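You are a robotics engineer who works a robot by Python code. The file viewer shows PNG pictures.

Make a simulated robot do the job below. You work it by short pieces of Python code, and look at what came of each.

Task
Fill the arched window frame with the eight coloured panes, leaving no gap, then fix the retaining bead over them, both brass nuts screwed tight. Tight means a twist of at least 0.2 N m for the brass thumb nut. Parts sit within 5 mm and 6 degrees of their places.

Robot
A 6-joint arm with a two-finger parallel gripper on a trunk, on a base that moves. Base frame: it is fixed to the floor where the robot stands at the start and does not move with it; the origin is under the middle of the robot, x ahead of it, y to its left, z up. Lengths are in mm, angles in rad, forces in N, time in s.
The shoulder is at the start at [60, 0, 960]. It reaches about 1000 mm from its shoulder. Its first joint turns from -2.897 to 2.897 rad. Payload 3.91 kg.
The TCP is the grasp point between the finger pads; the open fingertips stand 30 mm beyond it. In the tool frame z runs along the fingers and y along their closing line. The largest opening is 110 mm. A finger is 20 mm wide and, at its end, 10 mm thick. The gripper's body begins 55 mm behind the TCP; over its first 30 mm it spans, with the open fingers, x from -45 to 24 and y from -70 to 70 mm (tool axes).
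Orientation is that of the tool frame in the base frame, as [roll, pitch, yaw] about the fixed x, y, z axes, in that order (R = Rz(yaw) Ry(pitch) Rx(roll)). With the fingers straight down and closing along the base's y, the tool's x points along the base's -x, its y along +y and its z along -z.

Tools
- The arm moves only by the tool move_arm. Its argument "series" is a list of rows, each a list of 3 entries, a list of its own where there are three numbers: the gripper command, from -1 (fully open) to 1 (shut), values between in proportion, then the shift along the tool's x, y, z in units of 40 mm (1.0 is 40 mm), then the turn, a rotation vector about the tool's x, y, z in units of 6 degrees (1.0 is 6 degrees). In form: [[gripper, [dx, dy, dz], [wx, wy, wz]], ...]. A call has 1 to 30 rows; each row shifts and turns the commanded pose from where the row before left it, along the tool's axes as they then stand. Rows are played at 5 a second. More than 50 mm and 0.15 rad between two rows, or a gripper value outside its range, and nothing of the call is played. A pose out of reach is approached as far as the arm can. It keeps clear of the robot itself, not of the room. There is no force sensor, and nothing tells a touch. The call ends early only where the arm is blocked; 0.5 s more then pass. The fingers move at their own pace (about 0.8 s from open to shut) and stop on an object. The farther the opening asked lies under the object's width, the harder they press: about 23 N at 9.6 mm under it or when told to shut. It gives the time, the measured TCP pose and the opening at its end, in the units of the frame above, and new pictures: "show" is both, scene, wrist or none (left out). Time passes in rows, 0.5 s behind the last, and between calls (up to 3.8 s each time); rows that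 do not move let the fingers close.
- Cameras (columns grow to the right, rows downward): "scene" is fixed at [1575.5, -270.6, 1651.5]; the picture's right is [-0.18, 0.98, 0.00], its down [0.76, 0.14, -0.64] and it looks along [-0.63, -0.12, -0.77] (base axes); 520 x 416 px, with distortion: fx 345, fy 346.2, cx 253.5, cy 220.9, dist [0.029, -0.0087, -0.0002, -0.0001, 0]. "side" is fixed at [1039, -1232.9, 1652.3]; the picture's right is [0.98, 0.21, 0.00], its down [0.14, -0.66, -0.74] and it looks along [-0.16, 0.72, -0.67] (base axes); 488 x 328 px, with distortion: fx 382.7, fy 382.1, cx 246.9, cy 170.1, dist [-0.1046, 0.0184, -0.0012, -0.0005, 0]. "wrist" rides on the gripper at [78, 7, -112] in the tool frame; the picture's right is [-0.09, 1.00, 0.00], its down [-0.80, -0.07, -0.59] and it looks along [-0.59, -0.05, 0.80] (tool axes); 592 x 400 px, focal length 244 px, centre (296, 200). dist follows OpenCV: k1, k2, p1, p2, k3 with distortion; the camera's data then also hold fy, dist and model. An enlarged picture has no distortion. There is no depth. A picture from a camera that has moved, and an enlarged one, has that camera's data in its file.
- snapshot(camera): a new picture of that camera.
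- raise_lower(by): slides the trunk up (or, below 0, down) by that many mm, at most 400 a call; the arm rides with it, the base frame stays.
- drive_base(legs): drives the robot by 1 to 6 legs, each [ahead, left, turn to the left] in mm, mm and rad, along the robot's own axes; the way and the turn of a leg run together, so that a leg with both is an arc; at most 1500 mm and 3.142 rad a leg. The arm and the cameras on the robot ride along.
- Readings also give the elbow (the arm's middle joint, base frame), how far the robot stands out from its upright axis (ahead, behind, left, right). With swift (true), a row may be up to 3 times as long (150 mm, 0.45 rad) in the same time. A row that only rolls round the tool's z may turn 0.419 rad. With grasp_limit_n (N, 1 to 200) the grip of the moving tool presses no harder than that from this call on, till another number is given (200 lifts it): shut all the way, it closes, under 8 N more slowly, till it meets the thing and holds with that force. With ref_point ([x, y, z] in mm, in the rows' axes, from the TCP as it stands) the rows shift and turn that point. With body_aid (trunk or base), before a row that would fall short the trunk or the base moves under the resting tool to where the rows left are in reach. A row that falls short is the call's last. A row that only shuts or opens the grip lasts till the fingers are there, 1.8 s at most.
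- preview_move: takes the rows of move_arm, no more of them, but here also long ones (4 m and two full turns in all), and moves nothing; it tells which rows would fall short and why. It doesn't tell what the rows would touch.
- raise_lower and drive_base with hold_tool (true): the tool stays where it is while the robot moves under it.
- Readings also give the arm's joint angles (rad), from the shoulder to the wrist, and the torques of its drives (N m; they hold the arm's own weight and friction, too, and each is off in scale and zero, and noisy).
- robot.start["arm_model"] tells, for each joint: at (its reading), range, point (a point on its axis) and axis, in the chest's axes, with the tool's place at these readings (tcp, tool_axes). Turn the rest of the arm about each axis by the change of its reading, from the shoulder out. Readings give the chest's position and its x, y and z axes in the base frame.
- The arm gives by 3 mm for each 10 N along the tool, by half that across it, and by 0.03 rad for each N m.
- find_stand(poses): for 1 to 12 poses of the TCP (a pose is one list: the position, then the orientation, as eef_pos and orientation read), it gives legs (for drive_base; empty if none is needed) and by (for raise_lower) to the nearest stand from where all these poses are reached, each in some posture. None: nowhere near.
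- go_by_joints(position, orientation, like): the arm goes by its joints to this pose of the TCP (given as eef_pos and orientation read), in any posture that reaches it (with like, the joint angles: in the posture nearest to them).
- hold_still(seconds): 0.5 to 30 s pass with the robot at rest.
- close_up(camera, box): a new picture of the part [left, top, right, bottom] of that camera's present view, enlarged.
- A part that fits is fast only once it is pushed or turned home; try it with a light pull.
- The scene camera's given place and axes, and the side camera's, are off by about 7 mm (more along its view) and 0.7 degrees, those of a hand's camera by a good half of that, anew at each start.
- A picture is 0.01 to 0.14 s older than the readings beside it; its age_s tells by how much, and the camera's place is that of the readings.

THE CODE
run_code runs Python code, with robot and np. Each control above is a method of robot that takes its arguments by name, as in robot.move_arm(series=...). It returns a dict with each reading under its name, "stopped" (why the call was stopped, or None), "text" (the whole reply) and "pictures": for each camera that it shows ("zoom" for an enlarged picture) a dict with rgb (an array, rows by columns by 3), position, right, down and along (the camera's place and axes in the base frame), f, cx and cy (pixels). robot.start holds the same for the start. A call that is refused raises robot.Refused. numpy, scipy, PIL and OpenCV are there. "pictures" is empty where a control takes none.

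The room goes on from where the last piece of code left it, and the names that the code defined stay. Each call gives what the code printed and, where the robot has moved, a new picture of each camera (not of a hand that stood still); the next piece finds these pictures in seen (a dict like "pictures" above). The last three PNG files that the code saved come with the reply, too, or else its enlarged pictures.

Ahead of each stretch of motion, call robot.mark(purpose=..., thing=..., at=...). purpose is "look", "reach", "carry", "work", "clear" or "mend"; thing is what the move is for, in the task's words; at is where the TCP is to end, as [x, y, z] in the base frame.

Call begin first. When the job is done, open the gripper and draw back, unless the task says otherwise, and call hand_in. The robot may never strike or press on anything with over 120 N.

Request:
begin()

```text
The code runs in /workdir/runs/start0.
t: 0.0
eef_pos: [423.1, -113.9, 1039.1]
orientation: [-3.141, -0.001, 3.141]
finger_gap: 110.0
joint angles: [0.133, 0.22, 0.0, 1.644, 0.0, 1.278, -0.133]
joint torques: [-0.3, -10.24, 0.9, -8.93, -0.89, -0.01, -0.02]
elbow: [102.9, -6.7, 1392.7]
trunk travel left (down, up): [-375.0, 165.0]
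robot x, y, heading: [1.0, -0.9, 0.001]
stands out: [474.0, 280.0, 280.0, 280.0]
chest position: [0.4, -0.2, 965.2]
chest axes: [[1.0, 0.0, -0.0004], [0.0, 1.0, 0.0002], [0.0004, -0.0002, 1.0]]
at 0 s; pictures: scene, wrist, side
```

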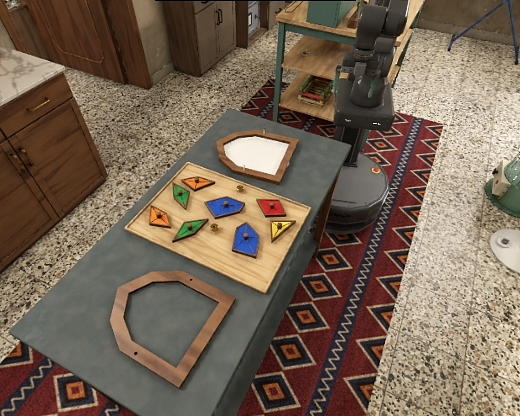

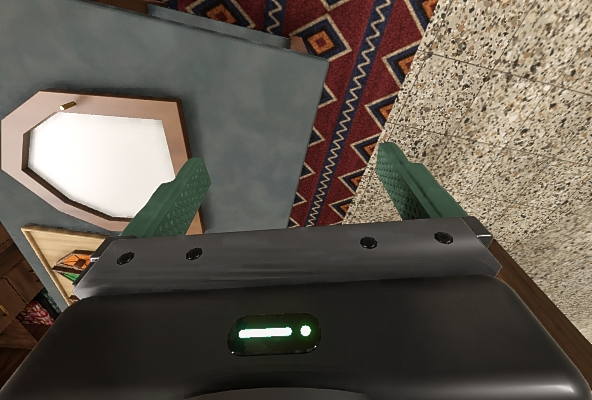

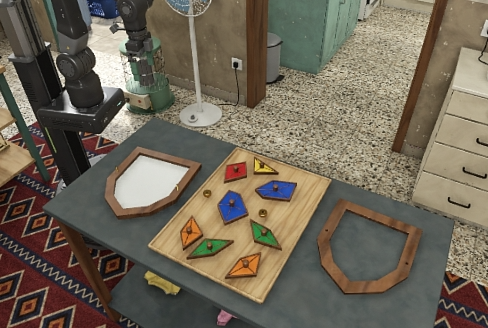

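```python
import json
print({k:(v if k!='pictures' else None) for k,v in robot.start.items()})
for k,p in robot.start['pictures'].items():
    print(k,{a:b for a,b in p.items() if a!='rgb'})
z1=robot.close_up(camera='scene',box=[120,150,320,310])
z2=robot.close_up(camera='side',box=[140,140,340,310])
z3=robot.close_up(camera='scene',box=[205,115,310,199])
for z in (z1,z2,z3): print({a:b for a,b in z['pictures']['zoom'].items() if a!='rgb'}, z['pictures']['zoom']['rgb'].shape)
```

```text
{'stopped': None, 'text': 't: 0.0\neef_pos: [423.1, -113.9, 1039.1]\norientation: [-3.141, -0.001, 3.141]\nfinger_gap: 110.0\njoint angles: [0.133, 0.22, 0.0, 1.644, 0.0, 1.278, -0.133]\njoint torques: [-0.3, -10.24, 0.9, -8.93, -0.89, -0.01, -0.02]\nelbow: [102.9, -6.7, 1392.7]\ntrunk travel left (down, up): [-375.0, 165.0]\nrobot x, y, heading: [1.0, -0.9, 0.001]\nstands out: [474.0, 280.0, 280.0, 280.0]\nchest position: [0.4, -0.2, 965.2]\nchest axes: [[1.0, 0.0, -0.0004], [0.0, 1.0, 0.0002], [0.0004, -0.0002, 1.0]]', 't': 0.0, 'eef_pos': [423.1, -113.9, 1039.1], 'orientation': [-3.141, -0.001, 3.141], 'finger_gap': 110.0, 'joint angles': [0.133, 0.22, 0.0, 1.644, 0.0, 1.278, -0.133], 'joint torques': [-0.3, -10.24, 0.9, -8.93, -0.89, -0.01, -0.02], 'elbow': [102.9, -6.7, 1392.7], 'trunk travel left (down, up)': [-375.0, 165.0], 'robot x, y, heading': [1.0, -0.9, 0.001], 'stands out': [474.0, 280.0, 280.0, 280.0], 'chest position': [0.4, -0.2, 965.2], 'chest axes': [[1.0, 0.0, -0.0004], [0.0, 1.0, 0.0002], [0.0004, -0.0002, 1.0]], 'pictures': None, 'arm_model': {'at': [0.13265, 0.21904, 0.0, 1.64462, 0.0, 1.27793, -0.13265], 'range': [[-2.86234, 2.86234], [-1.46608, 2.05949], [0.0, 0.0], [0.03491, 2.6529], [-2.86234, 2.86234], [-2.00713, 2.00713], [-3.00197, 3.00197]], 'point': [[59.7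, 0.2, -185.5], [59.6, 0.2, -5.5], [87.3, -3.5, 120.5], [103.6, -5.6, 425.2], [198.7, -18.3, 344.1], [422.4, -113.8, 273.5], [422.5, -113.9, 203.5]], 'axis': [[0.0004, -0.0002, -1.0], [0.1323, 0.9912, -0.0002], [0.0, 0.0, 0.0], [0.1323, 0.9912, -0.0002], [0.9491, -0.1267, -0.2882], [0.1323, 0.9912, -0.0002], [0.0004, -0.0003, -1.0]], 'slides': [False, False, False, False, False, False, False], 'tcp': [422.5, -113.9, 68.5], 'tool_axes': [[-1.0, 0.0, -0.0004], [0.0, 1.0, -0.0003], [0.0004, -0.0003, -1.0]]}}
scene {'position': array([1575.5, -270.6, 1651.5]), 'right': array([-0.1843,  0.9829,  0.    ]), 'down': array([ 0.7575,  0.1421, -0.6372]), 'along': array([-0.6263, -0.1174, -0.7707]), 'f': 345.0, 'cx': 253.5, 'cy': 220.9, 'fy': 346.2, 'dist': array([ 0.029 , -0.0087, -0.0002, -0.0001,  0.    ]), 'model': 'radial', 'age_s': 0.051}
wrist {'position': array([ 344.8, -107.2, 1150.7]), 'right': array([ 8.990e-02,  9.959e-01, -1.000e-04]), 'down': array([ 0.8016, -0.0722,  0.5936]), 'along': array([ 0.5911, -0.0534, -0.8048]), 'f': 243.6, 'cx': 296.0, 'cy': 200.0, 'age_s': 0.026}
side {'position': array([ 1039. , -1232.9,  1652.3]), 'right': array([0.9777, 0.2101, 0.    ]), 'down': array([ 0.1414, -0.6578, -0.7398]), 'along': array([-0.1554,  0.7233, -0.6728]), 'f': 382.7, 'cx': 246.9, 'cy': 170.1, 'fy': 382.1, 'dist': array([-0.1046,  0.0184, -0.0012, -0.0005,  0.    ]), 'model': 'radial', 'age_s': 0.025}
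{'position': array([1575.5, -270.6, 1651.5]), 'right': array([-0.1843,  0.9829,  0.    ]), 'down': array([ 0.7575,  0.1421, -0.6372]), 'along': array([-0.6263, -0.1174, -0.7707]), 'f': 900.0, 'cx': 346.6, 'cy': 184.9, 'age_s': 0.051} (417, 520, 3)
{'position': array([ 1039. , -1232.9,  1652.3]), 'right': array([0.9777, 0.2101, 0.    ]), 'down': array([ 0.1414, -0.6578, -0.7398]), 'along': array([-0.1554,  0.7233, -0.6728]), 'f': 720.6, 'cx': 257.2, 'cy': 57.1, 'age_s': 0.025} (327, 488, 3)
{'position': array([1575.5, -270.6, 1651.5]), 'right': array([-0.1843,  0.9829,  0.    ]), 'down': array([ 0.7575,  0.1421, -0.6372]), 'along': array([-0.6263, -0.1174, -0.7707]), 'f': 1710.5, 'cx': 240.0, 'cy': 523.5, 'age_s': 0.051} (417, 520, 3)
at 0 s; pictures: 002_zoom.png, 003_zoom.png, 004_zoom.png
```

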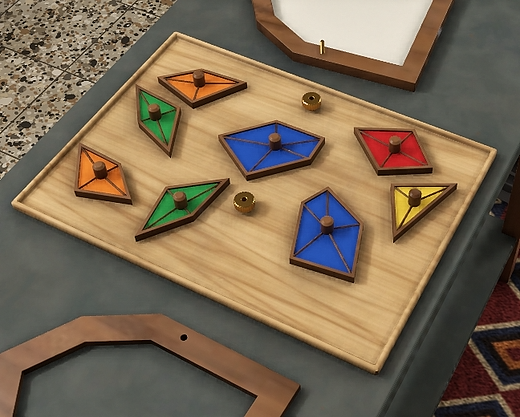

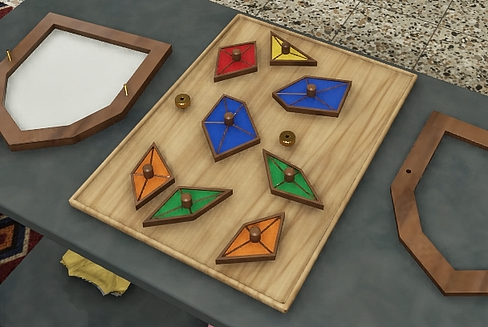

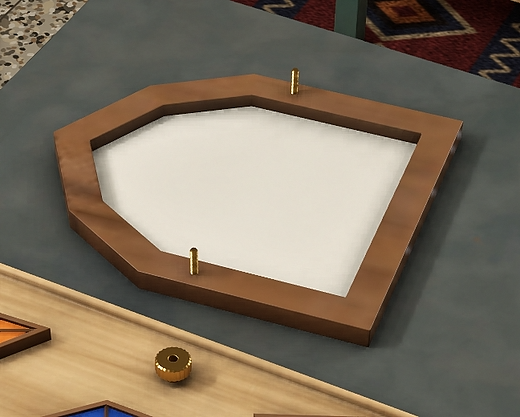

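```python
import cv2, pickle
from PIL import Image
from scipy.spatial.transform import Rotation as Rot
def camR(p): 
    R=np.array([p['right'],p['down'],p['along']],float)
    u,s,vt=np.linalg.svd(R); return u@vt
def mosaic(cam,x0,y0,x1,y1,bw,bh,S=6.0):
    tiles=[]
    xs=np.arange(x0,x1-bw*0.2,bw*0.85); ys=np.arange(y0,y1-bh*0.2,bh*0.85)
    W,H=(520,416) if cam=='scene' else (488,328)
    for y in ys:
        for x in xs:
            xx=min(x,W-bw); yy=min(y,H-bh)
            z=robot.close_up(camera=cam,box=[int(xx),int(yy),int(xx+bw),int(yy+bh)])['pictures']['zoom']
            tiles.append(z)
    return tiles
tl_scene=mosaic('scene',95,120,320,400,86,69)
tl_side=mosaic('side',95,135,430,315,81,54)
print(len(tl_scene),len(tl_side))
def stitch(tiles,f):
    # common pinhole with focal f
    ext=[]
    for t in tiles:
        h,w=t['rgb'].shape[:2]
        ext.append([(-t['cx'])/t['f']*f,(-t['cy'])/t['f']*f,(w-t['cx'])/t['f']*f,(h-t['cy'])/t['f']*f])
    ext=np.array(ext); cx=-np.floor(ext[:,0].min()); cy=-np.floor(ext[:,1].min())
    W=int(ext[:,2].max()+cx); H=int(ext[:,3].max()+cy)
    acc=np.zeros((H,W,3)); wt=np.zeros((H,W))
    for t in tiles:
        s=f/t['f']; M=np.array([[s,0,cx-s*t['cx']],[0,s,cy-s*t['cy']]])
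        h,w=t['rgb'].shape[:2]
        m=np.minimum.outer(np.minimum(np.arange(h),np.arange(h)[::-1]),np.minimum(np.arange(w),np.arange(w)[::-1])).astype(np.float32)
        m=np.clip(m-2,0,30)
        acc+=cv2.warpAffine(t['rgb'].astype(np.float32),M,(W,H),flags=cv2.INTER_CUBIC)*cv2.warpAffine(m,M,(W,H))[...,None]
        wt+=cv2.warpAffine(m,M,(W,H))
    img=np.clip(acc/np.maximum(wt,1e-6)[...,None],0,255).astype(np.uint8)
    t=tiles[0]
    return dict(rgb=img,position=np.array(t['position'],float),right=t['right'],down=t['down'],along=t['along'],f=f,cx=cx,cy=cy)
MS=stitch(tl_scene,2080.); MD=stitch(tl_side,2250.)
print(MS['rgb'].shape,MS['cx'],MS['cy'],MD['rgb'].shape,MD['cx'],MD['cy'])
Image.fromarray(MS['rgb']).save('ms.png'); Image.fromarray(MD['rgb']).save('md.png')
```

```text
15 20
(1771, 1393, 3) 951.0 606.0 (1185, 2196, 3) 931.0 219.0
at 0 s; pictures: ms.png
```

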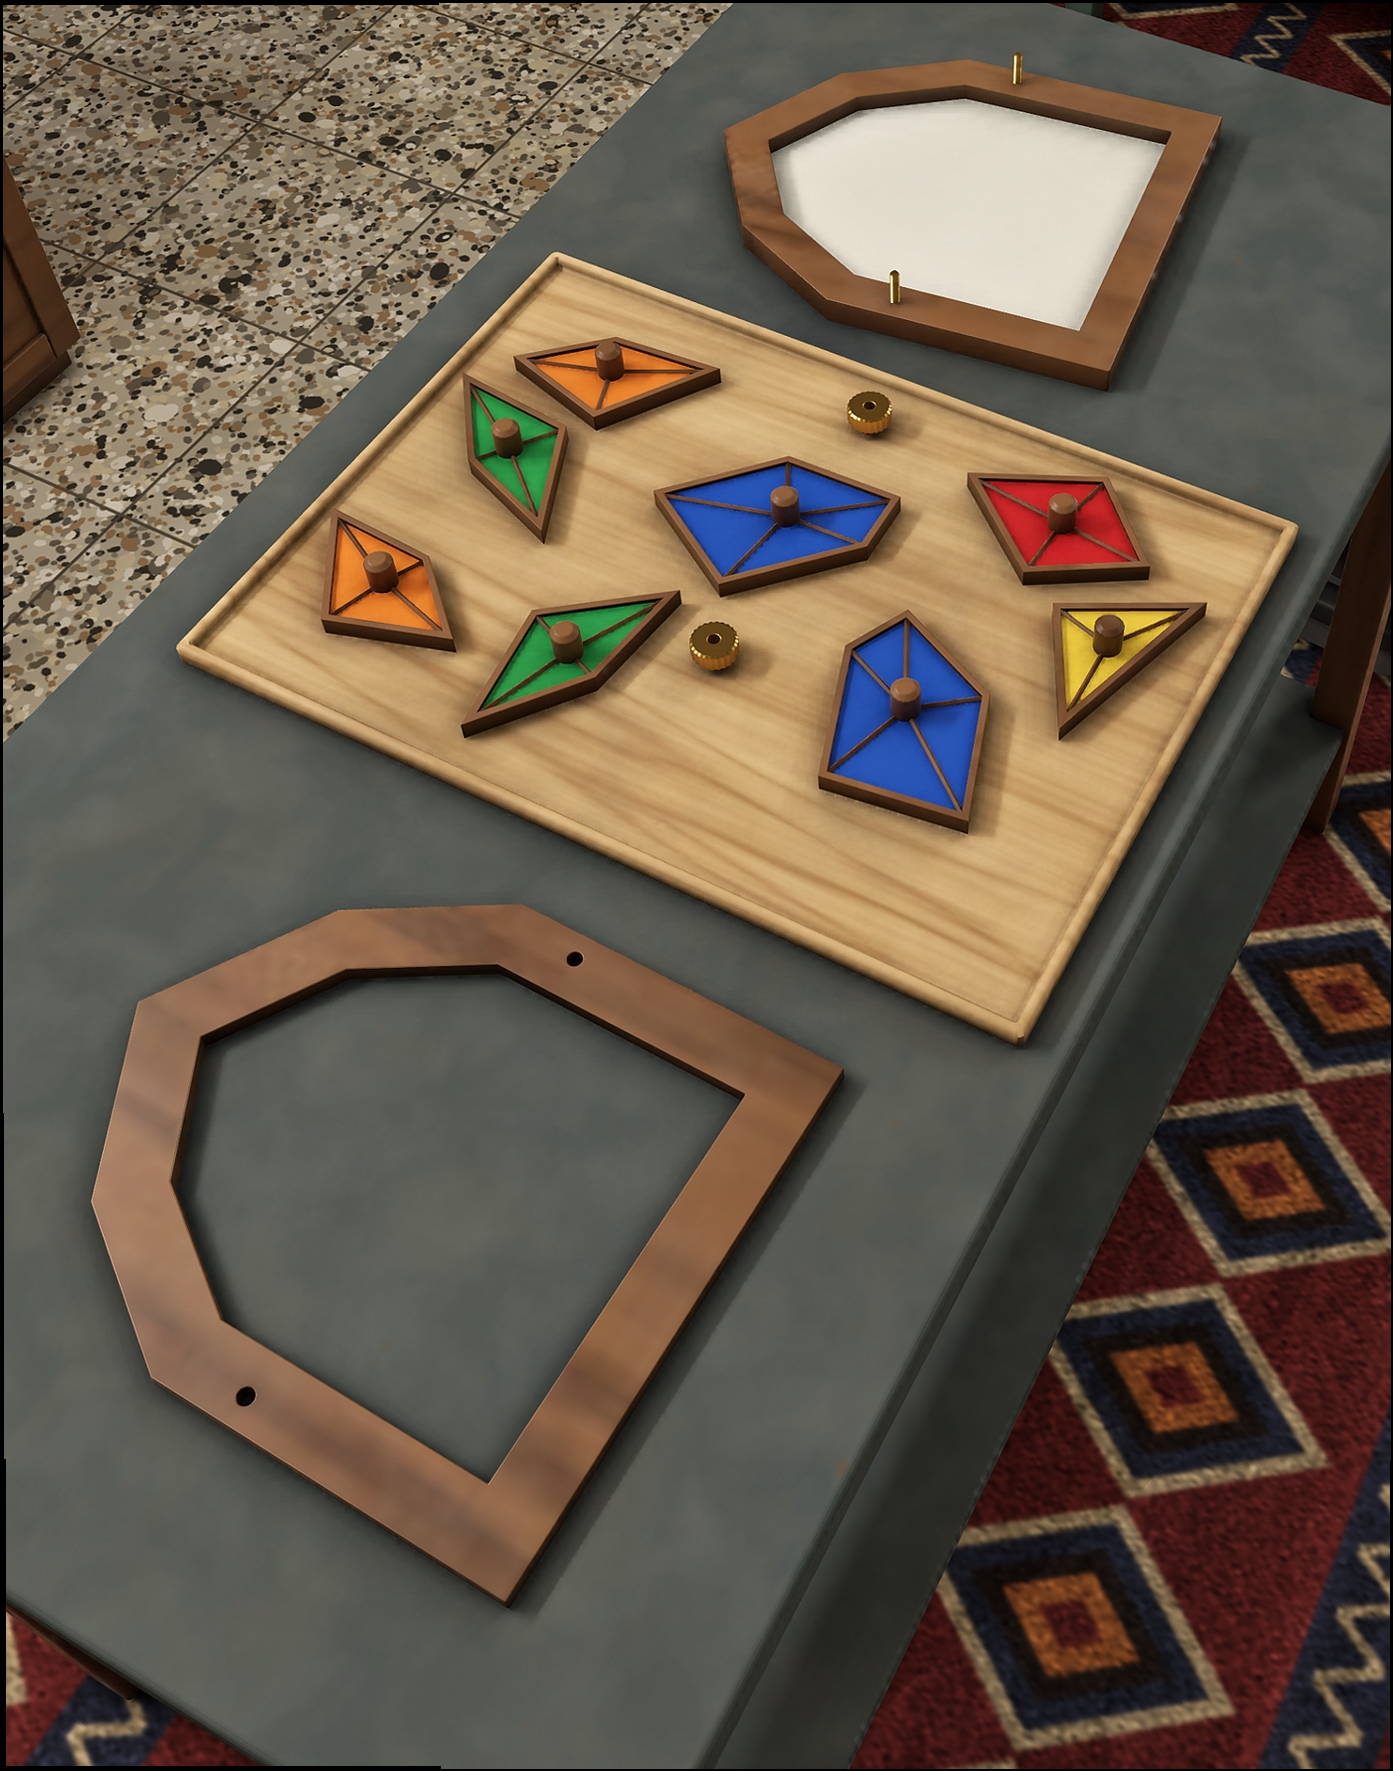

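View /workdir/runs/start0/md.png

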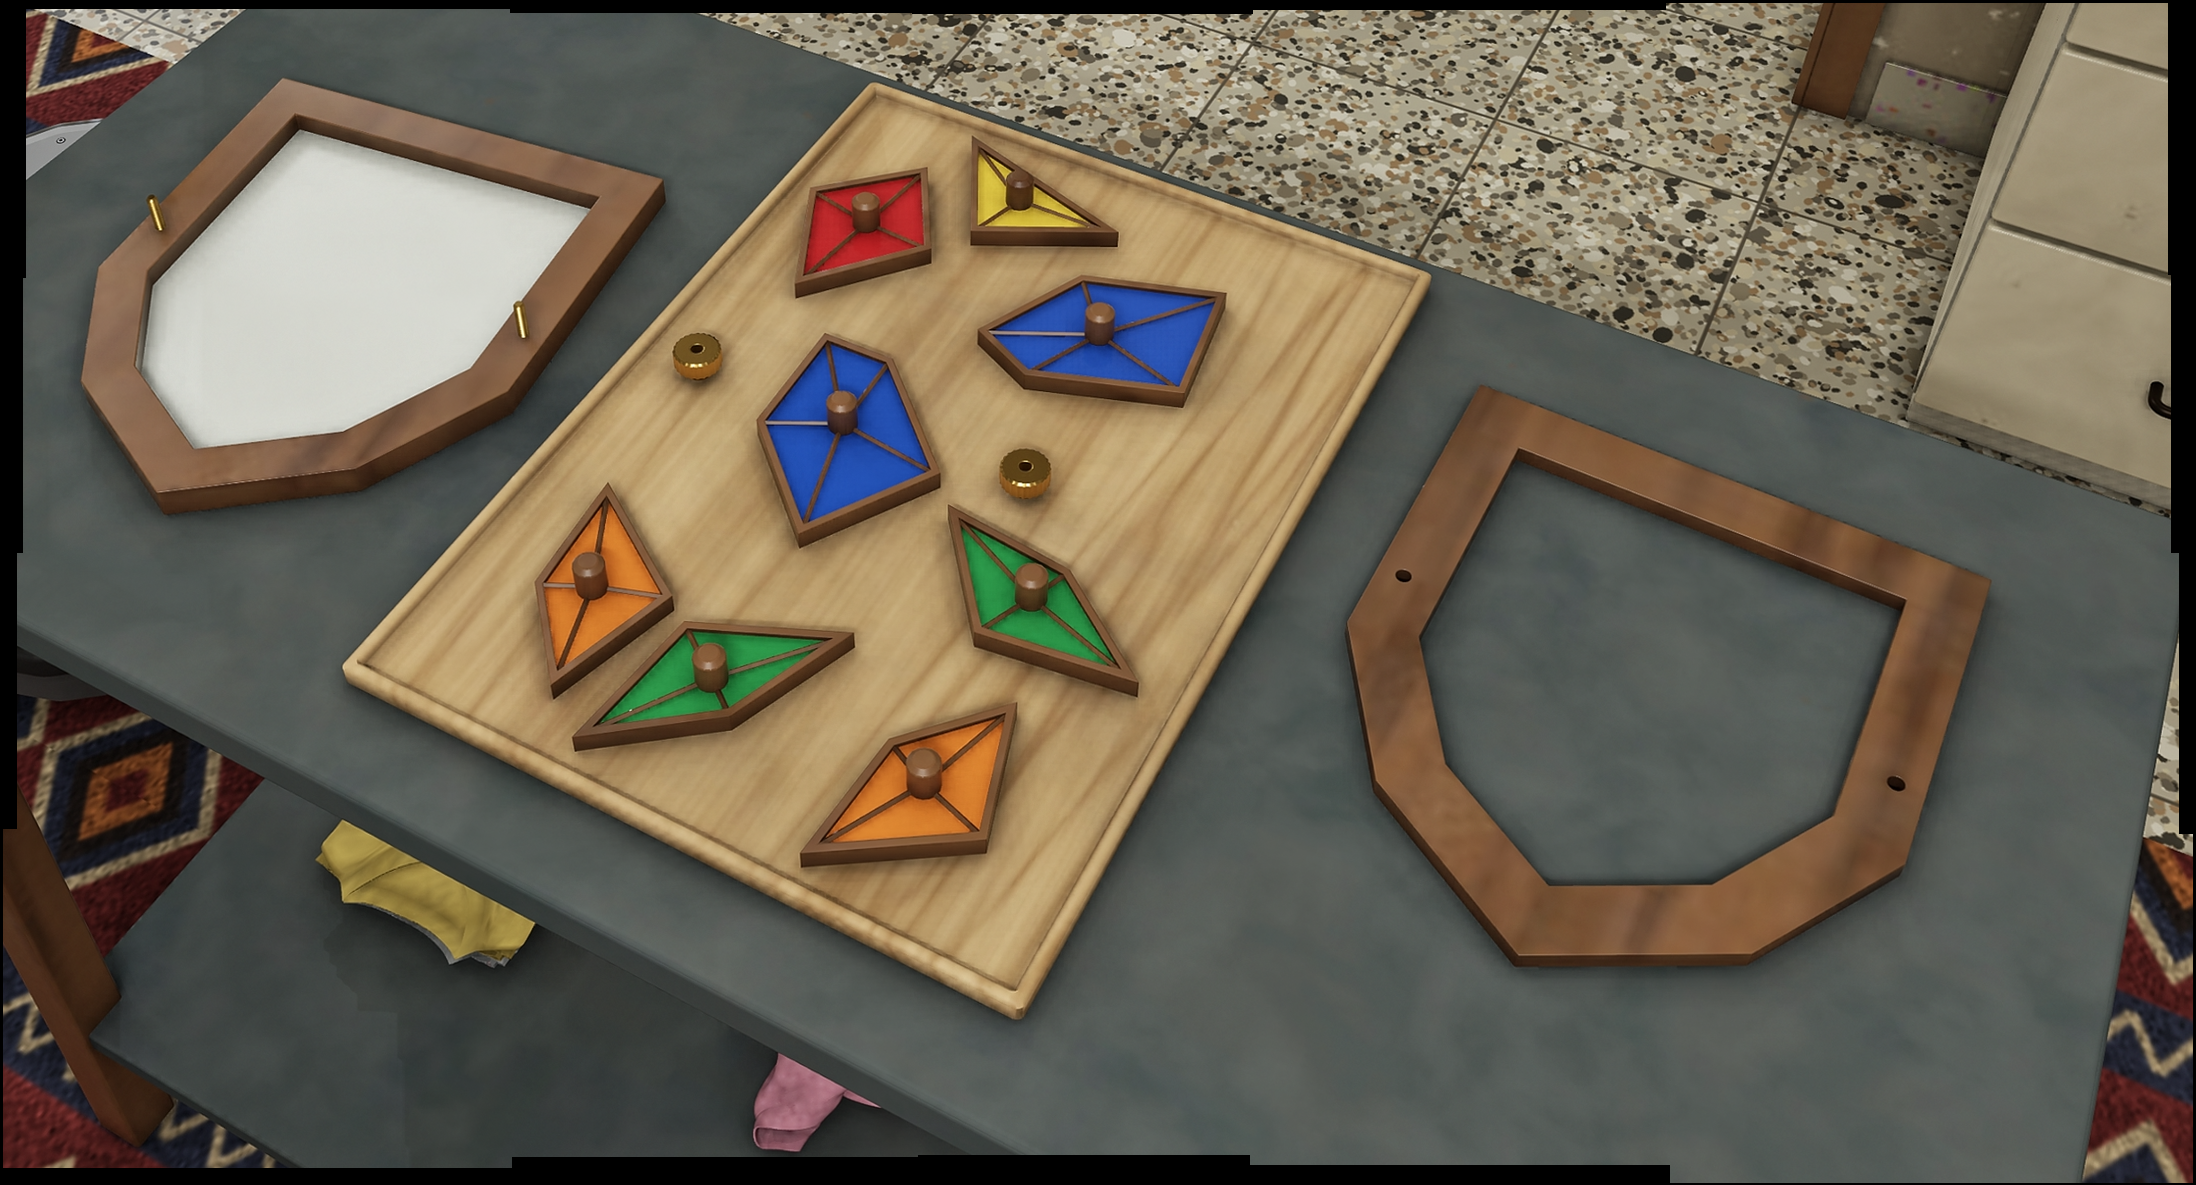

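```python
from scipy.optimize import least_squares
def ray(p,uv):
    R=camR(p); d=R.T@np.array([(uv[0]-p['cx'])/p['f'],(uv[1]-p['cy'])/p['f'],1.]); return np.array(p['position'],float),d/np.linalg.norm(d)
def proj(p,X):
    X=np.atleast_2d(np.array(X,float)); c=(X-np.array(p['position']))@camR(p).T
    return np.c_[p['cx']+p['f']*c[:,0]/c[:,2],p['cy']+p['f']*c[:,1]/c[:,2]]
def onz(p,uv,z):
    o,d=ray(p,uv); return o+d*(z-o[2])/d[2]
def tri(obs):
    A=np.zeros((3,3));b=np.zeros(3)
    for p,uv in obs:
        o,d=ray(p,uv); M=np.eye(3)-np.outer(d,d); A+=M;b+=M@o
    X=np.linalg.solve(A,b)
    return X,[np.linalg.norm(np.cross(X-ray(p,uv)[0],ray(p,uv)[1])) for p,uv in obs]
C={
'FO':[((1221,117),(283,79)),((1108,373),(663,179)),((828,300),(511,390)),((744,226),(359,468)),((725,131),(160,492)),((840,74),(82,380)),((966,60),(100,265))],
'FI':[((1172,132),(296,115)),((1080,330),(599,198)),((857,275),(471,368)),((784,213),(345,431)),((769,139),(196,448)),((858,96),(135,366)),((966,86),(148,271))],
'BO':[((843,1071),(1481,385)),((508,1601),(1990,579)),((151,1376),(1905,864)),((92,1201),(1753,954)),((138,1001),(1518,956)),((339,910),(1375,780)),((523,904),(1347,622))],
'BI':[((745,1094),(1518,449)),((488,1483),(1906,599)),((222,1319),(1833,815)),((171,1183),(1713,883)),((201,1037),(1549,885)),((347,969),(1446,763)),((498,964),(1420,637))],
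'BH':[((574.5,959),(1403,575.5)),((245.5,1396),(1896,783.5))],
'ST':[((1018,54),(152,198)),((894.5,273),(518,304))],
'SB':[((1017.5,82),(159,229)),((895,301),(524,335))],
'NUT':[((869.5,405),(697,348.5)),((714,639),(1025.5,466))],
'red':[((968,473),(795,284)),((1112,475),(810,188)),((1149,566),(927,168)),((1023,570),(931,249))],
'yel':[((1053,603),(971,232)),((1206,603),(973,137)),((1060,727),(1118,232))],
'blueA':[((654,492),(799,533)),((789,457),(758,421)),((900,497),(827,333)),((866,546),(891,355)),((721,582),(940,473))],
'blueB':[((908,610),(978,329)),((989,696),(1082,276)),((968,820),(1226,293)),((819,777),(1184,393)),((847,648),(1023,375))],
'orA':[((514,356),(552,685)),((613,337),(535,583)),((720,369),(608,483)),((596,416),(673,597))],
'grA':[((464,373),(573,737)),((568,427),(685,621)),((544,530),(854,633)),((469,459),(731,715))],
'orB':[((335,511),(801,853)),((428,558),(889,740)),((454,638),(1017,702)),((322,619),(987,839))],
'grB':[((680,591),(948,505)),((596,677),(1066,569)),((462,726),(1138,683)),((533,610),(974,633))],
}
for k,v in C.items():
    print(k)
    for a,b in v:
        X,e=tri([(MS,a),(MD,b)]); print('  ',X.round(1),np.round(e,1))
zw=robot.close_up(camera='wrist',box=[0,80,230,235])['pictures']['zoom']
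print({a:b for a,b in zw.items() if a!='rgb'})
```

```text
FO
   [ 450.5 -300.2  815.3] [6. 6.]
   [ 697.5 -339.1  814.4] [7.5 7.5]
   [ 670.1 -511.7  816.4] [6.4 6.4]
   [ 615.3 -577.4  817.1] [6. 6.]
   [ 527.3 -612.5  817.6] [5.9 5.9]
   [ 455.1 -552.7  818.4] [6.2 6.2]
   [ 424.3 -473.4  818.7] [6.6 6.6]
FI
   [ 471.8 -329.7  815.3] [6.1 6.1]
   [ 666.3 -360.7  814.4] [6.3 6.3]
   [ 643.8 -500.   814.9] [6.2 6.2]
   [ 598.9 -556.1  817.3] [6. 6.]
   [ 531.5 -582.5  818.2] [5.5 5.5]
   [ 475.4 -536.4  817.2] [5.6 5.6]
   [ 448.9 -469.   815.7] [6.2 6.2]
BO
   [1154.1 -394.2  806.3] [7.4 7.4]
   [1393.7 -470.8  807.6] [6.2 6.2]
   [1339.1 -638.9  807.5] [6.6 6.6]
   [1273.9 -695.4  806.9] [6.7 6.7]
   [1180.  -717.3  807. ] [7.3 7.3]
   [1117.  -645.2  806.9] [7.5 7.5]
   [1098.1 -561.4  806.8] [7.2 7.2]
BI
   [1173.5 -434.5  806.3] [6.9 6.9]
   [1353.8 -492.   807.7] [6.5 6.5]
   [1311.5 -620.3  807. ] [6.9 6.9]
   [1259.6 -665.6  807. ] [7.2 7.2]
   [1191.9 -681.5  807.2] [7.2 7.2]
   [1146.7 -629.9  807.3] [7.2 7.2]
   [1131.5 -562.7  806.9] [6.8 6.8]
BH
   [1122.  -528.6  807.1] [7.3 7.3]
   [1339.4 -598.3  807.5] [6.7 6.7]
ST
   [ 440.4 -436.5  838.6] [5.7 5.7]
   [ 662.5 -472.4  837.7] [6.7 6.7]
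SB
   [ 438.8 -436.5  815.5] [5.8 5.8]
   [ 662.8 -472.5  815.7] [6.4 6.4]
NUT
   [ 755.7 -467.8  820.7] [6.7 6.7]
   [ 935.8 -510.5  820.1] [7. 7.]
red
   [ 791.  -404.5  814.1] [6.9 6.9]
   [ 778.5 -326.3  813.5] [5.9 5.9]
   [ 840.  -297.5  814.1] [6.9 6.9]
   [ 856.3 -363.   814.9] [6.6 6.6]
yel
   [ 874.7 -343.9  813.7] [6.8 6.8]
   [ 859.9 -264.9  813.7] [6.8 6.8]
   [ 954.  -327.7  814.3] [7.1 7.1]
blueA
   [ 837.3 -570.9  815. ] [7.4 7.4]
   [ 798.2 -504.6  814.7] [6.8 6.8]
   [ 817.  -437.7  815.3] [6.8 6.8]
   [ 854.5 -447.9  816. ] [8. 8.]
   [ 894.3 -518.5  814.7] [6.4 6.4]
blueB
   [ 893.6 -417.5  814.4] [7.1 7.1]
   [ 940.6 -366.   813.7] [7.5 7.5]
   [1017.5 -362.9  814.4] [7. 7.]
   [1005.2 -439.3  813.5] [7.3 7.3]
   [ 922.7 -443.6  812.6] [7.4 7.4]
orA
   [ 750.9 -679.8  816.6] [6.6 6.6]
   [ 724.8 -627.7  817.3] [7.1 7.1]
   [ 737.7 -560.1  815.4] [6.8 6.8]
   [ 788.5 -619.5  815.1] [6.1 6.1]
grA
   [ 769.1 -703.8  816.1] [6.7 6.7]
   [ 798.8 -632.2  815.1] [6.9 6.9]
   [ 876.1 -621.7  814.7] [6.5 6.5]
   [ 833.9 -678.2  816.2] [6.9 6.9]
orB
   [ 882.  -737.8  813.9] [7.6 7.6]
   [ 905.8 -675.9  815. ] [7.6 7.6]
   [ 956.6 -643.9  815.3] [6.9 6.9]
   [ 957.2 -715.3  815.5] [7.1 7.1]
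grB
   [ 903.1 -538.1  814.3] [7.2 7.2]
   [ 965.8 -564.7  814.1] [7.6 7.6]
   [1008.3 -621.5  813.8] [7.3 7.3]
   [ 930.2 -610.1  814.3] [6.9 6.9]
{'position': array([ 344.8, -107.2, 1150.7]), 'right': array([ 8.990e-02,  9.959e-01, -1.000e-04]), 'down': array([ 0.8016, -0.0722,  0.5936]), 'along': array([ 0.5911, -0.0534, -0.8048]), 'f': 627.1, 'cx': 761.9, 'cy': 309.4, 'age_s': 0.026}
at 0 s; pictures: 040_zoom.png
```

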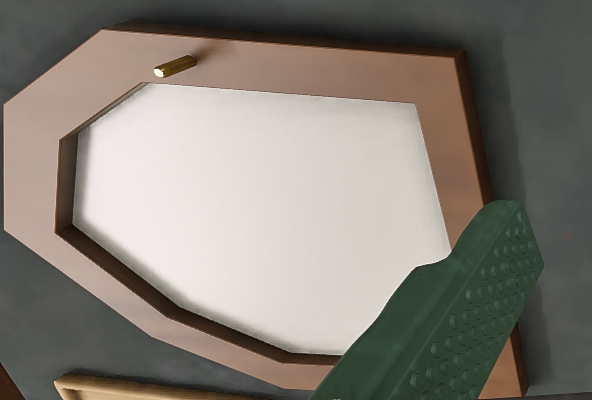

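```python
from scipy.ndimage import map_coordinates, gaussian_filter, gaussian_filter1d
def prep(p):
    if 'g' not in p:
        p['g']=np.sqrt(p['rgb'].astype(np.float32)+8)
    return p['g']
def edge_fit(p,a,b,w=3.5,trim=0.12,nseg=6,sig=0.8):
    g=prep(p); a=np.array(a,float); b=np.array(b,float)
    t=(b-a)/np.linalg.norm(b-a); n=np.array([-t[1],t[0]])
    L=np.linalg.norm(b-a); s=np.linspace(trim*L,(1-trim)*L,max(int(L),12)); o=np.arange(-w-2,w+2.01,0.25)
    best=None
    P=a[None,None]+s[:,None,None]*t+o[None,:,None]*n
    V=np.stack([map_coordinates(g[...,c],[P[...,1],P[...,0]],order=1,mode='nearest') for c in range(3)],-1)
    D=gaussian_filter1d(V,sig*4,axis=1,order=1)
    u=(s-s[0])/(s[-1]-s[0]); offs=np.arange(-w,w+.01,0.25)
    sc=np.zeros((len(offs),len(offs)))
    for i,o0 in enumerate(offs):
        for j,o1 in enumerate(offs):
            idx=np.round((o0+(o1-o0)*u-o[0])/0.25).astype(int)
            sc[i,j]=np.linalg.norm(D[np.arange(len(s)),idx].mean(0))*np.exp(-(o0**2+o1**2)/(2*2*(w*1.2)**2))
    i,j=np.unravel_index(sc.argmax(),sc.shape)
    return a+s[0]*t+offs[i]*n,a+s[-1]*t+offs[j]*n,sc.max()
def inter(l1,l2):
    a,b=l1[:2];c,d=l2[:2]
    k=np.linalg.solve(np.c_[b-a,c-d],c-a); return a+k[0]*(b-a)
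def refine_poly(p,pts,w=2.5):
    n=len(pts); L=[edge_fit(p,pts[i],pts[(i+1)%n],w) for i in range(n)]
    return np.array([inter(L[i-1],L[i]) for i in range(n)]),[l[2] for l in L]
polys=['FO','FI','BO','BI','red','yel','blueA','blueB','orA','grA','orB','grB']
CR={}
for k in polys:
    a,sa=refine_poly(MS,[c[0] for c in C[k]]); b,sb=refine_poly(MD,[c[1] for c in C[k]])
    CR[k]=list(zip(a,b))
    print(k,np.abs(a-np.array([c[0] for c in C[k]])).max(1).round(1),np.abs(b-np.array([c[1] for c in C[k]])).max(1).round(1))
for k in C:
    if k not in CR: CR[k]=C[k]
def adj(p,x):
    q=dict(p); R=camR(p)@Rot.from_rotvec(x[3:6]).as_matrix().T
    q['position']=np.array(p['position'],float)+x[:3]; q['right'],q['down'],q['along']=R; return q
grp={'FO':0,'FI':0,'SB':0,'BO':1,'BI':1,'BH':1,'ST':3,'NUT':4}
for k in polys[4:]: grp[k]=2
keys=[(k,i) for k in CR for i in range(len(CR[k]))]
X0=np.array([tri([(MS,CR[k][i][0]),(MD,CR[k][i][1])])[0] for k,i in keys])
gi=np.array([grp[k] for k,i in keys]); UA=np.array([CR[k][i][0] for k,i in keys],float); UB=np.array([CR[k][i][1] for k,i in keys],float)
def res(x):
    A=adj(MS,x[:6]);B=adj(MD,x[6:12]); z=x[12:17]; X=np.c_[x[17:].reshape(-1,2),z[gi]]
    return np.r_[(proj(A,X)-UA).ravel()/0.7,(proj(B,X)-UB).ravel()/0.7,x[:3]/5,x[3:6]/0.008,x[6:9]/5,x[9:12]/0.008]
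x0=np.r_[np.zeros(12),815,807,814,838,820,X0[:,:2].ravel()]
r=least_squares(res,x0,loss='soft_l1',x_scale='jac')
print(r.x[:17].round(4)); rr=res(r.x); print(np.sqrt((rr[:-12]**2).mean())*0.7,np.abs(rr[:-12]).max()*.7)
MS1=adj(MS,r.x[:6]);MD1=adj(MD,r.x[6:12]); XX=np.c_[r.x[17:].reshape(-1,2),r.x[12:17][gi]]
W={k:np.array([XX[j] for j,(kk,i) in enumerate(keys) if kk==k]) for k in CR}
for k in W:
    P=W[k][:,:2]; print(k,W[k].round(1).tolist())
    if k in polys:
        e=np.roll(P,-1,0)-P; ang=np.degrees(np.arctan2(e[:,1],e[:,0]))
        print('    len',np.linalg.norm(e,axis=1).round(1),'dir',ang.round(1),'int',(180-np.abs((ang-np.roll(ang,1)+180)%360-180)).round(1),'area',round(cv2.contourArea(P.astype(np.float32),True)))
```

```text
FO [1.  1.5 2.1 1.7 1.5 0.8 0.8] [1.3 0.5 2.5 3.6 2.5 1.3 1.7]
FI [0.5 0.9 2.5 1.1 0.4 0.2 1.3] [1.5 1.  0.6 1.4 2.3 3.2 1.7]
BO [2.6 2.7 1.  1.5 0.7 0.5 1. ] [1.  1.1 0.4 0.7 0.5 0.6 0.6]
BI [0.2 0.8 1.3 1.1 0.8 2.  1. ] [1.3 0.3 0.4 1.4 0.7 1.3 1.3]
red [1.  2.7 1.1 1.1] [0.9 0.9 1.3 1.3]
yel [2.5 0.8 2.4] [1.8 1.7 0.6]
blueA [2.2 5.9 0.7 0.2 2.6] [0.7 1.8 2.7 2.8 0.8]
blueB [2.7 2.9 0.6 1.6 5.3] [0.9 1.2 0.7 0.4 1.3]
orA [1.4 2.4 0.7 2.8] [2.4 1.3 1.6 1.9]
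grA [1.8 2.2 2.7 1.8] [2.5 1.3 1.  1.2]
orB [2.7 3.2 1.6 2.4] [2.1 1.6 1.1 1. ]
grB [1.2 1.8 1.8 1.5] [1.5 2.5 2.1 1.3]
[-3.239700e+00  1.539000e+00  3.806300e+00  1.170000e-02 -5.000000e-04
 -9.600000e-03  3.238800e+00 -1.538500e+00 -3.806000e+00 -1.200000e-03
  6.100000e-03 -2.700000e-03  8.022519e+02  7.938943e+02  8.017829e+02
  8.245427e+02  8.073074e+02]
0.7535715784965202 6.490994774521937
FO [[434.9, -279.6, 802.3], [687.0, -322.5, 802.3], [657.5, -498.0, 802.3], [600.8, -564.0, 802.3], [511.0, -598.6, 802.3], [437.0, -536.2, 802.3], [405.2, -455.2, 802.3]]
    len [255.7 178.   86.9  96.3  96.7  87.1 178.1] dir [  -9.7  -99.5 -130.7 -158.9  139.8  111.5   80.4] int [ 90.   90.1 148.9 151.7 118.8 151.6 148.9] area -65356
FI [[456.9, -310.3, 802.3], [656.2, -344.4, 802.3], [632.3, -486.0, 802.3], [585.0, -541.6, 802.3], [515.3, -567.5, 802.3], [458.2, -519.3, 802.3], [432.4, -452.4, 802.3]]
    len [202.2 143.6  73.   74.4  74.8  71.7 144.2] dir [  -9.7  -99.6 -130.4 -159.5  139.8  111.    80.2] int [ 90.   90.2 149.1 150.9 119.4 151.2 149.2] area -41858
BO [[1149.1, -383.9, 793.9], [1391.8, -465.0, 793.9], [1335.4, -633.8, 793.9], [1269.3, -690.4, 793.9], [1174.5, -711.1, 793.9], [1111.2, -637.4, 793.9], [1092.3, -552.7, 793.9]]
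    len [255.9 178.   87.   97.1  97.1  86.8 178.1] dir [ -18.5 -108.5 -139.4 -167.7  130.7  102.6   71.4] int [ 90.1  90.  149.  151.8 118.3 151.9 148.8] area -65497
BI [[1169.2, -424.8, 793.9], [1351.2, -485.4, 793.9], [1307.6, -615.1, 793.9], [1254.5, -660.4, 793.9], [1186.4, -675.4, 793.9], [1141.0, -622.9, 793.9], [1125.9, -554.5, 793.9]]
    len [191.8 136.8  69.8  69.8  69.4  70.  136.8] dir [ -18.4 -108.6 -139.5 -167.6  130.8  102.4   71.5] int [ 90.   89.9 149.  152.  118.4 151.7 149.1] area -37673
red [[782.0, -390.3, 801.8], [770.3, -311.7, 801.8], [831.8, -281.4, 801.8], [848.3, -348.5, 801.8]]
    len [79.5 68.5 69.  78.4] dir [  98.4   26.2  -76.2 -147.8] int [ 66.2 107.7  77.6 108.5] area -5162
yel [[867.0, -330.5, 801.8], [852.1, -249.0, 801.8], [948.5, -314.8, 801.8]]
    len [ 82.9 116.8  83. ] dir [ 100.4  -34.3 -169.1] int [89.5 45.3 45.2] area -3439
blueA [[828.0, -558.6, 801.8], [787.8, -488.6, 801.8], [807.1, -423.6, 801.8], [846.8, -434.8, 801.8], [887.3, -507.1, 801.8]]
    len [80.7 67.8 41.3 82.9 78.5] dir [ 119.9   73.5  -15.7  -60.8 -139.1] int [ 78.9 133.6  90.8 135.  101.7] area -7729
blueB [[886.0, -403.1, 801.8], [933.0, -352.6, 801.8], [1011.9, -350.4, 801.8], [999.0, -428.5, 801.8], [916.9, -432.6, 801.8]]
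    len [69.  78.9 79.2 82.3 42.7] dir [  47.1    1.6  -99.3 -177.2  136.3] int [ 90.8 134.5  79.1 102.2 133.4] area -7801
orA [[739.1, -668.7, 801.8], [712.1, -613.8, 801.8], [726.6, -547.0, 801.8], [778.5, -608.4, 801.8]]
    len [61.2 68.4 80.5 72. ] dir [ 116.2   77.8  -49.8 -123.2] int [ 59.4 141.6  52.4 106.6] area -4078
grA [[757.5, -693.6, 801.8], [788.5, -621.2, 801.8], [868.3, -611.4, 801.8], [824.1, -668.0, 801.8]]
    len [78.7 80.4 71.9 71.3] dir [  66.8    7.  -128.  -159. ] int [ 45.8 120.2  45.  149. ] area -4054
orB [[872.2, -729.2, 801.8], [896.6, -665.9, 801.8], [949.1, -634.3, 801.8], [949.1, -706.0, 801.8]]
    len [67.9 61.3 71.7 80.3] dir [  68.9   31.   -90.  -163.2] int [ 52.1 142.2  58.9 106.8] area -4034
grB [[895.1, -526.6, 801.8], [959.8, -554.5, 801.8], [1002.2, -612.7, 801.8], [922.5, -600.0, 801.8]]
    len [70.4 72.  80.7 78.4] dir [-23.4 -53.9 170.9 110.4] int [ 46.1 149.5  44.8 119.5] area -4039
BH [[1116.8, -519.5, 793.9], [1335.8, -592.8, 793.9]]
ST [[424.4, -418.4, 824.5], [651.2, -457.2, 824.5]]
SB [[423.3, -418.7, 802.3], [651.5, -457.3, 802.3]]
NUT [[746.0, -453.5, 807.3], [928.7, -498.9, 807.3]]
at 0 s; pictures: none, as the robot has not moved
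```

```python
def R2(a): return np.array([[np.cos(a),-np.sin(a)],[np.sin(a),np.cos(a)]])
def inset(P,d):
    P=np.array(P,float); s=np.sign(cv2.contourArea(P.astype(np.float32),True)); n=len(P); L=[]
    for i in range(n):
        a,b=P[i],P[(i+1)%n]; t=(b-a)/np.linalg.norm(b-a); nn=s*np.array([-t[1],t[0]]); L.append((a+nn*d,b+nn*d))
    return np.array([inter(L[i-1],L[i]) for i in range(n)])
def rigid(A,B):
    a=A-A.mean(0);b=B-B.mean(0); th=np.arctan2((a[:,0]*b[:,1]-a[:,1]*b[:,0]).sum(),(a*b).sum())
    t=B.mean(0)-R2(th)@A.mean(0); return th,t,(A@R2(th).T+t-B)
def mir(P): return (np.array(P)*[-1,1])[::-1]
def model(x):
    w,h1,b,ya,rx,ry,rt,hs,ax,ay,H,d,df=x
    N={}
    N['Y']=[(b,0),(-b,0),(0,ya)]
    N['R']=[(0,ya),(-rx,ry),(0,rt),(rx,ry)]
    N['B+']=[(w,0),(b,0),(0,ya),(rx,ry),(w,h1)]
    N['G+']=[(w,h1),(rx,ry),(ax,ay),(w,hs)]
    N['O+']=[(rx,ry),(0,rt),(0,H),(ax,ay)]
    for k in 'BGO': N[k+'-']=mir(N[k+'+'])
    M={k:inset(v,d) for k,v in N.items()}
    F=np.array([(w,0),(-w,0),(-w,hs),(-ax,ay),(0,H),(ax,ay),(w,hs)],float)
    M['FI']=inset(F,-df)
    return M
xm=np.array([100,70,58,58,43,125,178,143,63,204,241,0.6,0.6])
def match(Mp,P):
    best=None
    for s in range(len(P)):
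        th,t,e=rigid(Mp,np.roll(P,-s,0)); c=np.sqrt((e**2).sum(1).mean())
        if best is None or c<best[0]: best=(c,s,th,t)
    return best
for asg in ({'grA':'G+','grB':'G-'},{'grA':'G-','grB':'G+'}):
    M=model(xm); A={'FI':'FI','red':'R','yel':'Y'}; A.update(asg)
    for k,c in (('blueA','B'),('blueB','B'),('orA','O'),('orB','O')):
        A[k]=min([c+'+',c+'-'],key=lambda m:match(M[m],W[k][:,:2])[0])
    sh={k:match(M[m],W[k][:,:2])[1] for k,m in A.items()}
    def rs(x):
        M=model(x); return np.concatenate([rigid(M[m],np.roll(W[k][:,:2],-sh[k],0))[2].ravel() for k,m in A.items()])
    r=least_squares(rs,xm); print(A,sh); print(r.x.round(2),np.sqrt((r.fun**2).mean()),r.cost)
    M=model(r.x)
    for k,m in A.items():
        c,s,th,t=match(M[m],W[k][:,:2]); print('  ',k,m,round(c,2),round(np.degrees(th),1))
def ortho(p,z,x0,x1,y0,y1,s=2.0):
    xs=np.arange(x0,x1,1/s); ys=np.arange(y1,y0,-1/s); X,Y=np.meshgrid(xs,ys)
    uv=proj(p,np.c_[X.ravel(),Y.ravel(),np.full(X.size,z)]).astype(np.float32)
    return cv2.remap(p['rgb'],uv[:,0].reshape(X.shape),uv[:,1].reshape(X.shape),cv2.INTER_CUBIC)
Image.fromarray(np.vstack([ortho(MS1,801.8,380,1420,-790,-200,1.4),ortho(MD1,801.8,380,1420,-790,-200,1.4)])).save('o.png')
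print('table edge',onz(MS1,(1385,470),788).round(),onz(MS1,(700,1760),788).round(), onz(MS1,(1390,108),788).round())
S0=robot.start['pictures']['scene']
print('fan',onz(S0,(492,243),0).round(),'heater',onz(S0,(490,200),0).round(),'table corner',onz(S0,(351,146),800).round())
```

```text
{'FI': 'FI', 'red': 'R', 'yel': 'Y', 'grA': 'G+', 'grB': 'G-', 'blueA': 'B+', 'blueB': 'B-', 'orA': 'O-', 'orB': 'O+'} {'FI': 0, 'red': 0, 'yel': 1, 'grA': 0, 'grB': 1, 'blueA': 2, 'blueB': 1, 'orA': 3, 'orB': 0}
[9.9890e+01 6.9410e+01 5.8330e+01 5.8660e+01 4.3080e+01 1.2474e+02
 1.7843e+02 1.4127e+02 6.2780e+01 2.0306e+02 2.3987e+02 1.1000e-01
 1.6400e+00] 0.32116249491505144 4.125813925602419
   FI FI 0.46 170.3
   red R 0.37 -24.8
   yel Y 0.36 145.7
   grA G+ 0.12 -68.9
   grB G- 0.44 -113.3
   blueA B+ 0.68 164.1
   blueB B- 0.56 -42.7
   orA O- 0.22 -153.7
   orB O+ 0.49 -59.4
{'FI': 'FI', 'red': 'R', 'yel': 'Y', 'grA': 'G-', 'grB': 'G+', 'blueA': 'B+', 'blueB': 'B-', 'orA': 'O-', 'orB': 'O+'} {'FI': 0, 'red': 0, 'yel': 1, 'grA': 3, 'grB': 2, 'blueA': 2, 'blueB': 1, 'orA': 3, 'orB': 0}
[ 99.59  68.83  58.07  58.66  42.82 124.82 178.08 140.95  62.54 202.09
 239.16   0.     2.  ] 0.3599673535245549 5.183059824138876
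   FI FI 0.47 170.3
   red R 0.4 -24.8
   yel Y 0.29 145.7
   grA G- 0.43 142.3
   grB G+ 0.67 35.5
   blueA B+ 0.58 164.2
   blueB B- 0.62 -42.7
   orA O- 0.37 -153.8
   orB O+ 0.55 -59.3
table edge [ 723. -157.  788.] [1430. -379.  788.] [ 385. -169.  788.]
fan [140. 892.   0.] heater [-226.  965.    0.] table corner [441. -96. 800.]
at 0 s; pictures: o.png
```

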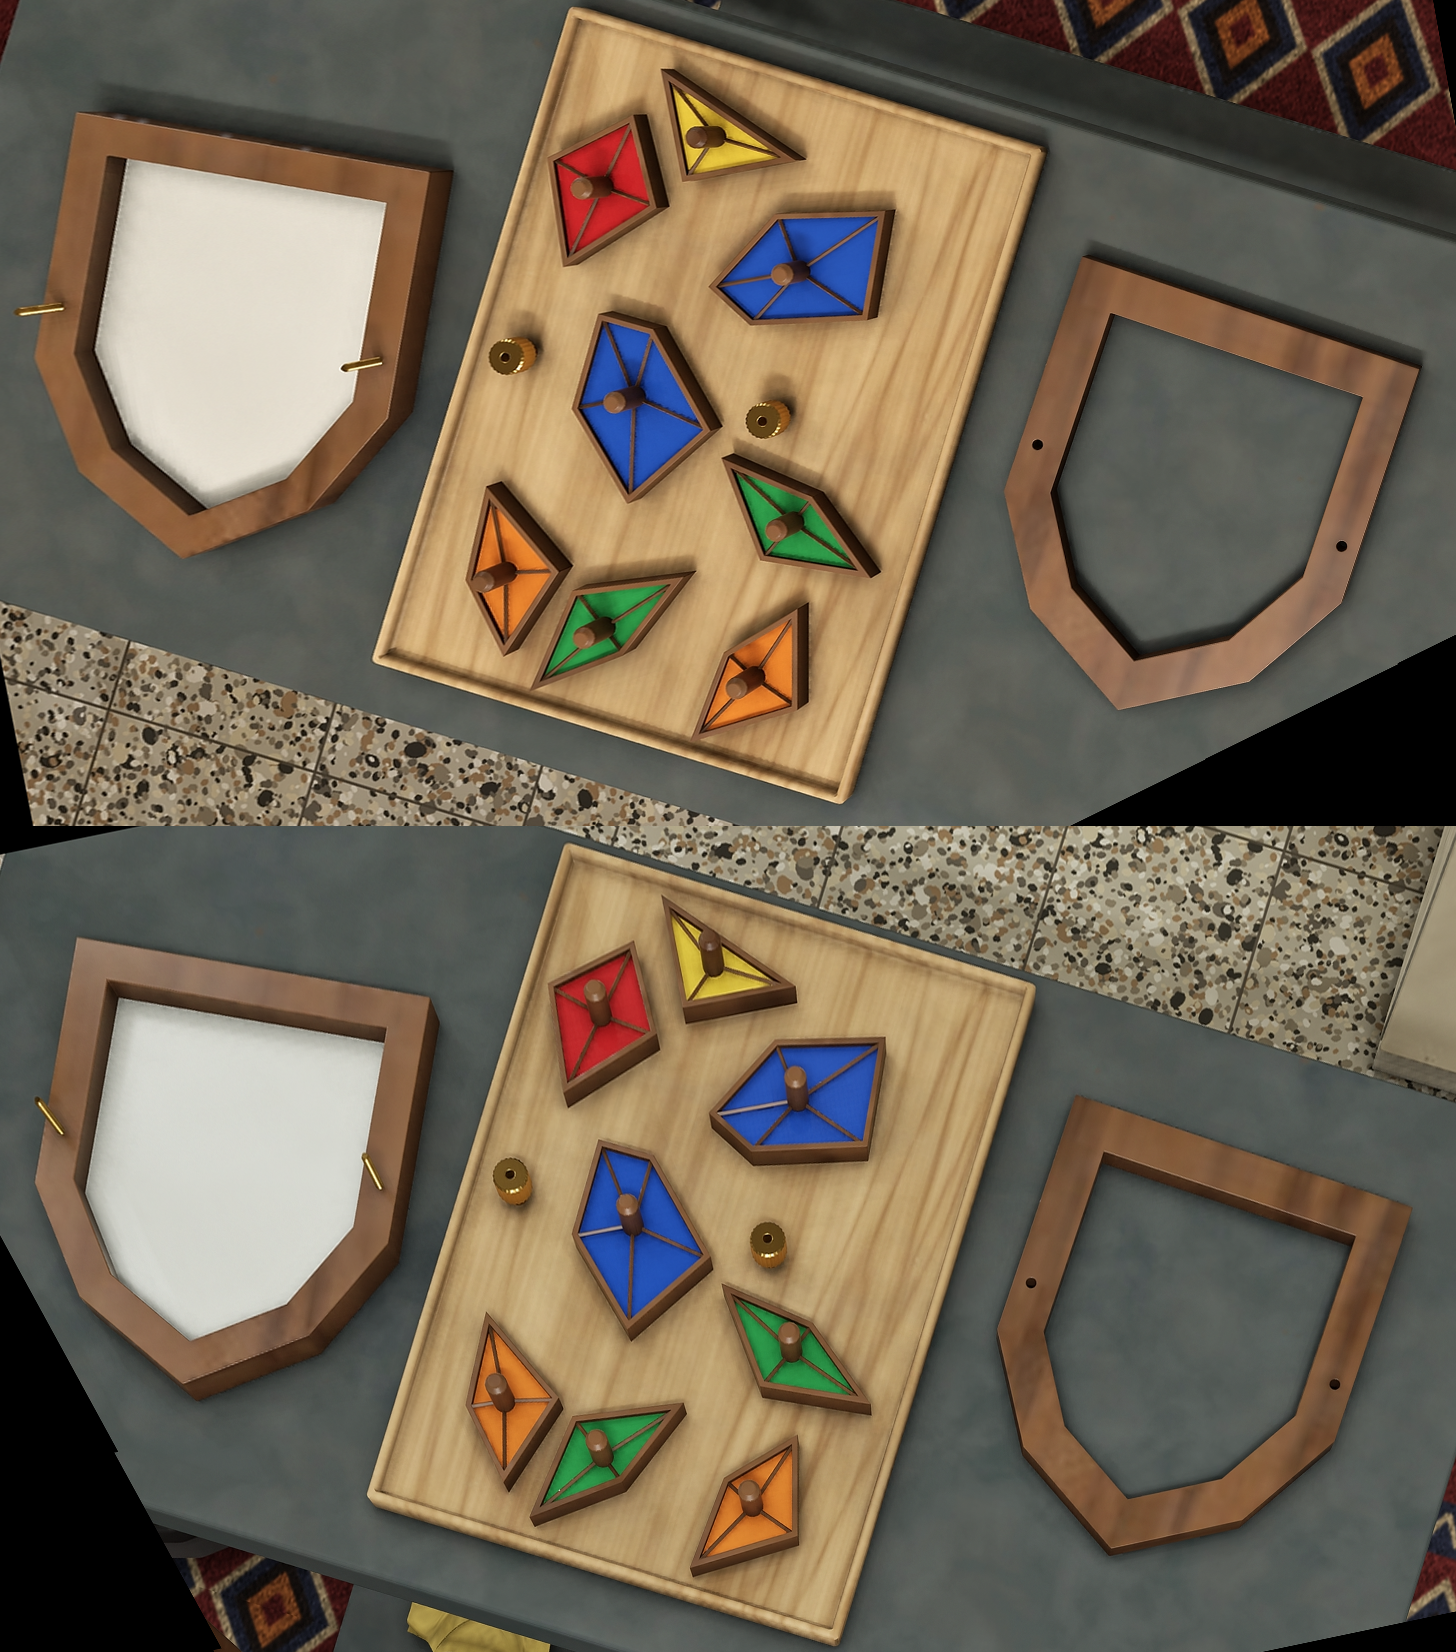

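```python
def arc_leg(cur,goal):
    dth=goal[2]-cur[2]; d=R2(-cur[2])@(np.array(goal[:2])-np.array(cur[:2]))
    k=1 if abs(dth)<1e-6 else (dth/2)/np.sin(dth/2)
    v=k*R2(-dth/2)@d; return [float(v[0]),float(v[1]),float(dth)]
tv=np.array([0.954,-0.299]); nv=np.array([0.299,0.954])
goal=list(905*tv+378*nv)+[-1.874]
leg=arc_leg([0,0,0],goal); print(goal,leg)
robot.mark(purpose='reach',thing='coloured panes on the tray',at=[737,-277,1039])
r=robot.drive_base(legs=[[leg[0]*.5,leg[1]*.5,leg[2]*.5]]); print(r['text'])
```

```text
[np.float64(976.392), np.float64(90.017), -1.874] [588.0403904124964, 976.8689549952505, -1.874]
t: 3.3
eef_pos: [619.7, -114.6, 1039.5]
orientation: [3.141, 0.001, 2.198]
finger_gap: 110.0
joint angles: [0.159, 0.25, 0.0, 1.618, 0.009, 1.285, -0.161]
joint torques: [-0.7, -10.18, 0.86, -9.03, -0.93, -0.01, 0.0]
elbow: [526.6, 193.8, 1385.6]
trunk travel left (down, up): [-375.0, 165.0]
robot x, y, heading: [464.8, 298.0, -0.943]
stands out: [474.0, 282.0, 282.0, 280.0]
chest position: [465.9, 306.0, 963.8]
chest axes: [[0.5879, -0.8089, 0.0092], [0.8089, 0.5879, -0.009], [0.0019, 0.0128, 0.9999]]
cut short: leg 1
at 3 s; pictures: scene, wrist, side
```

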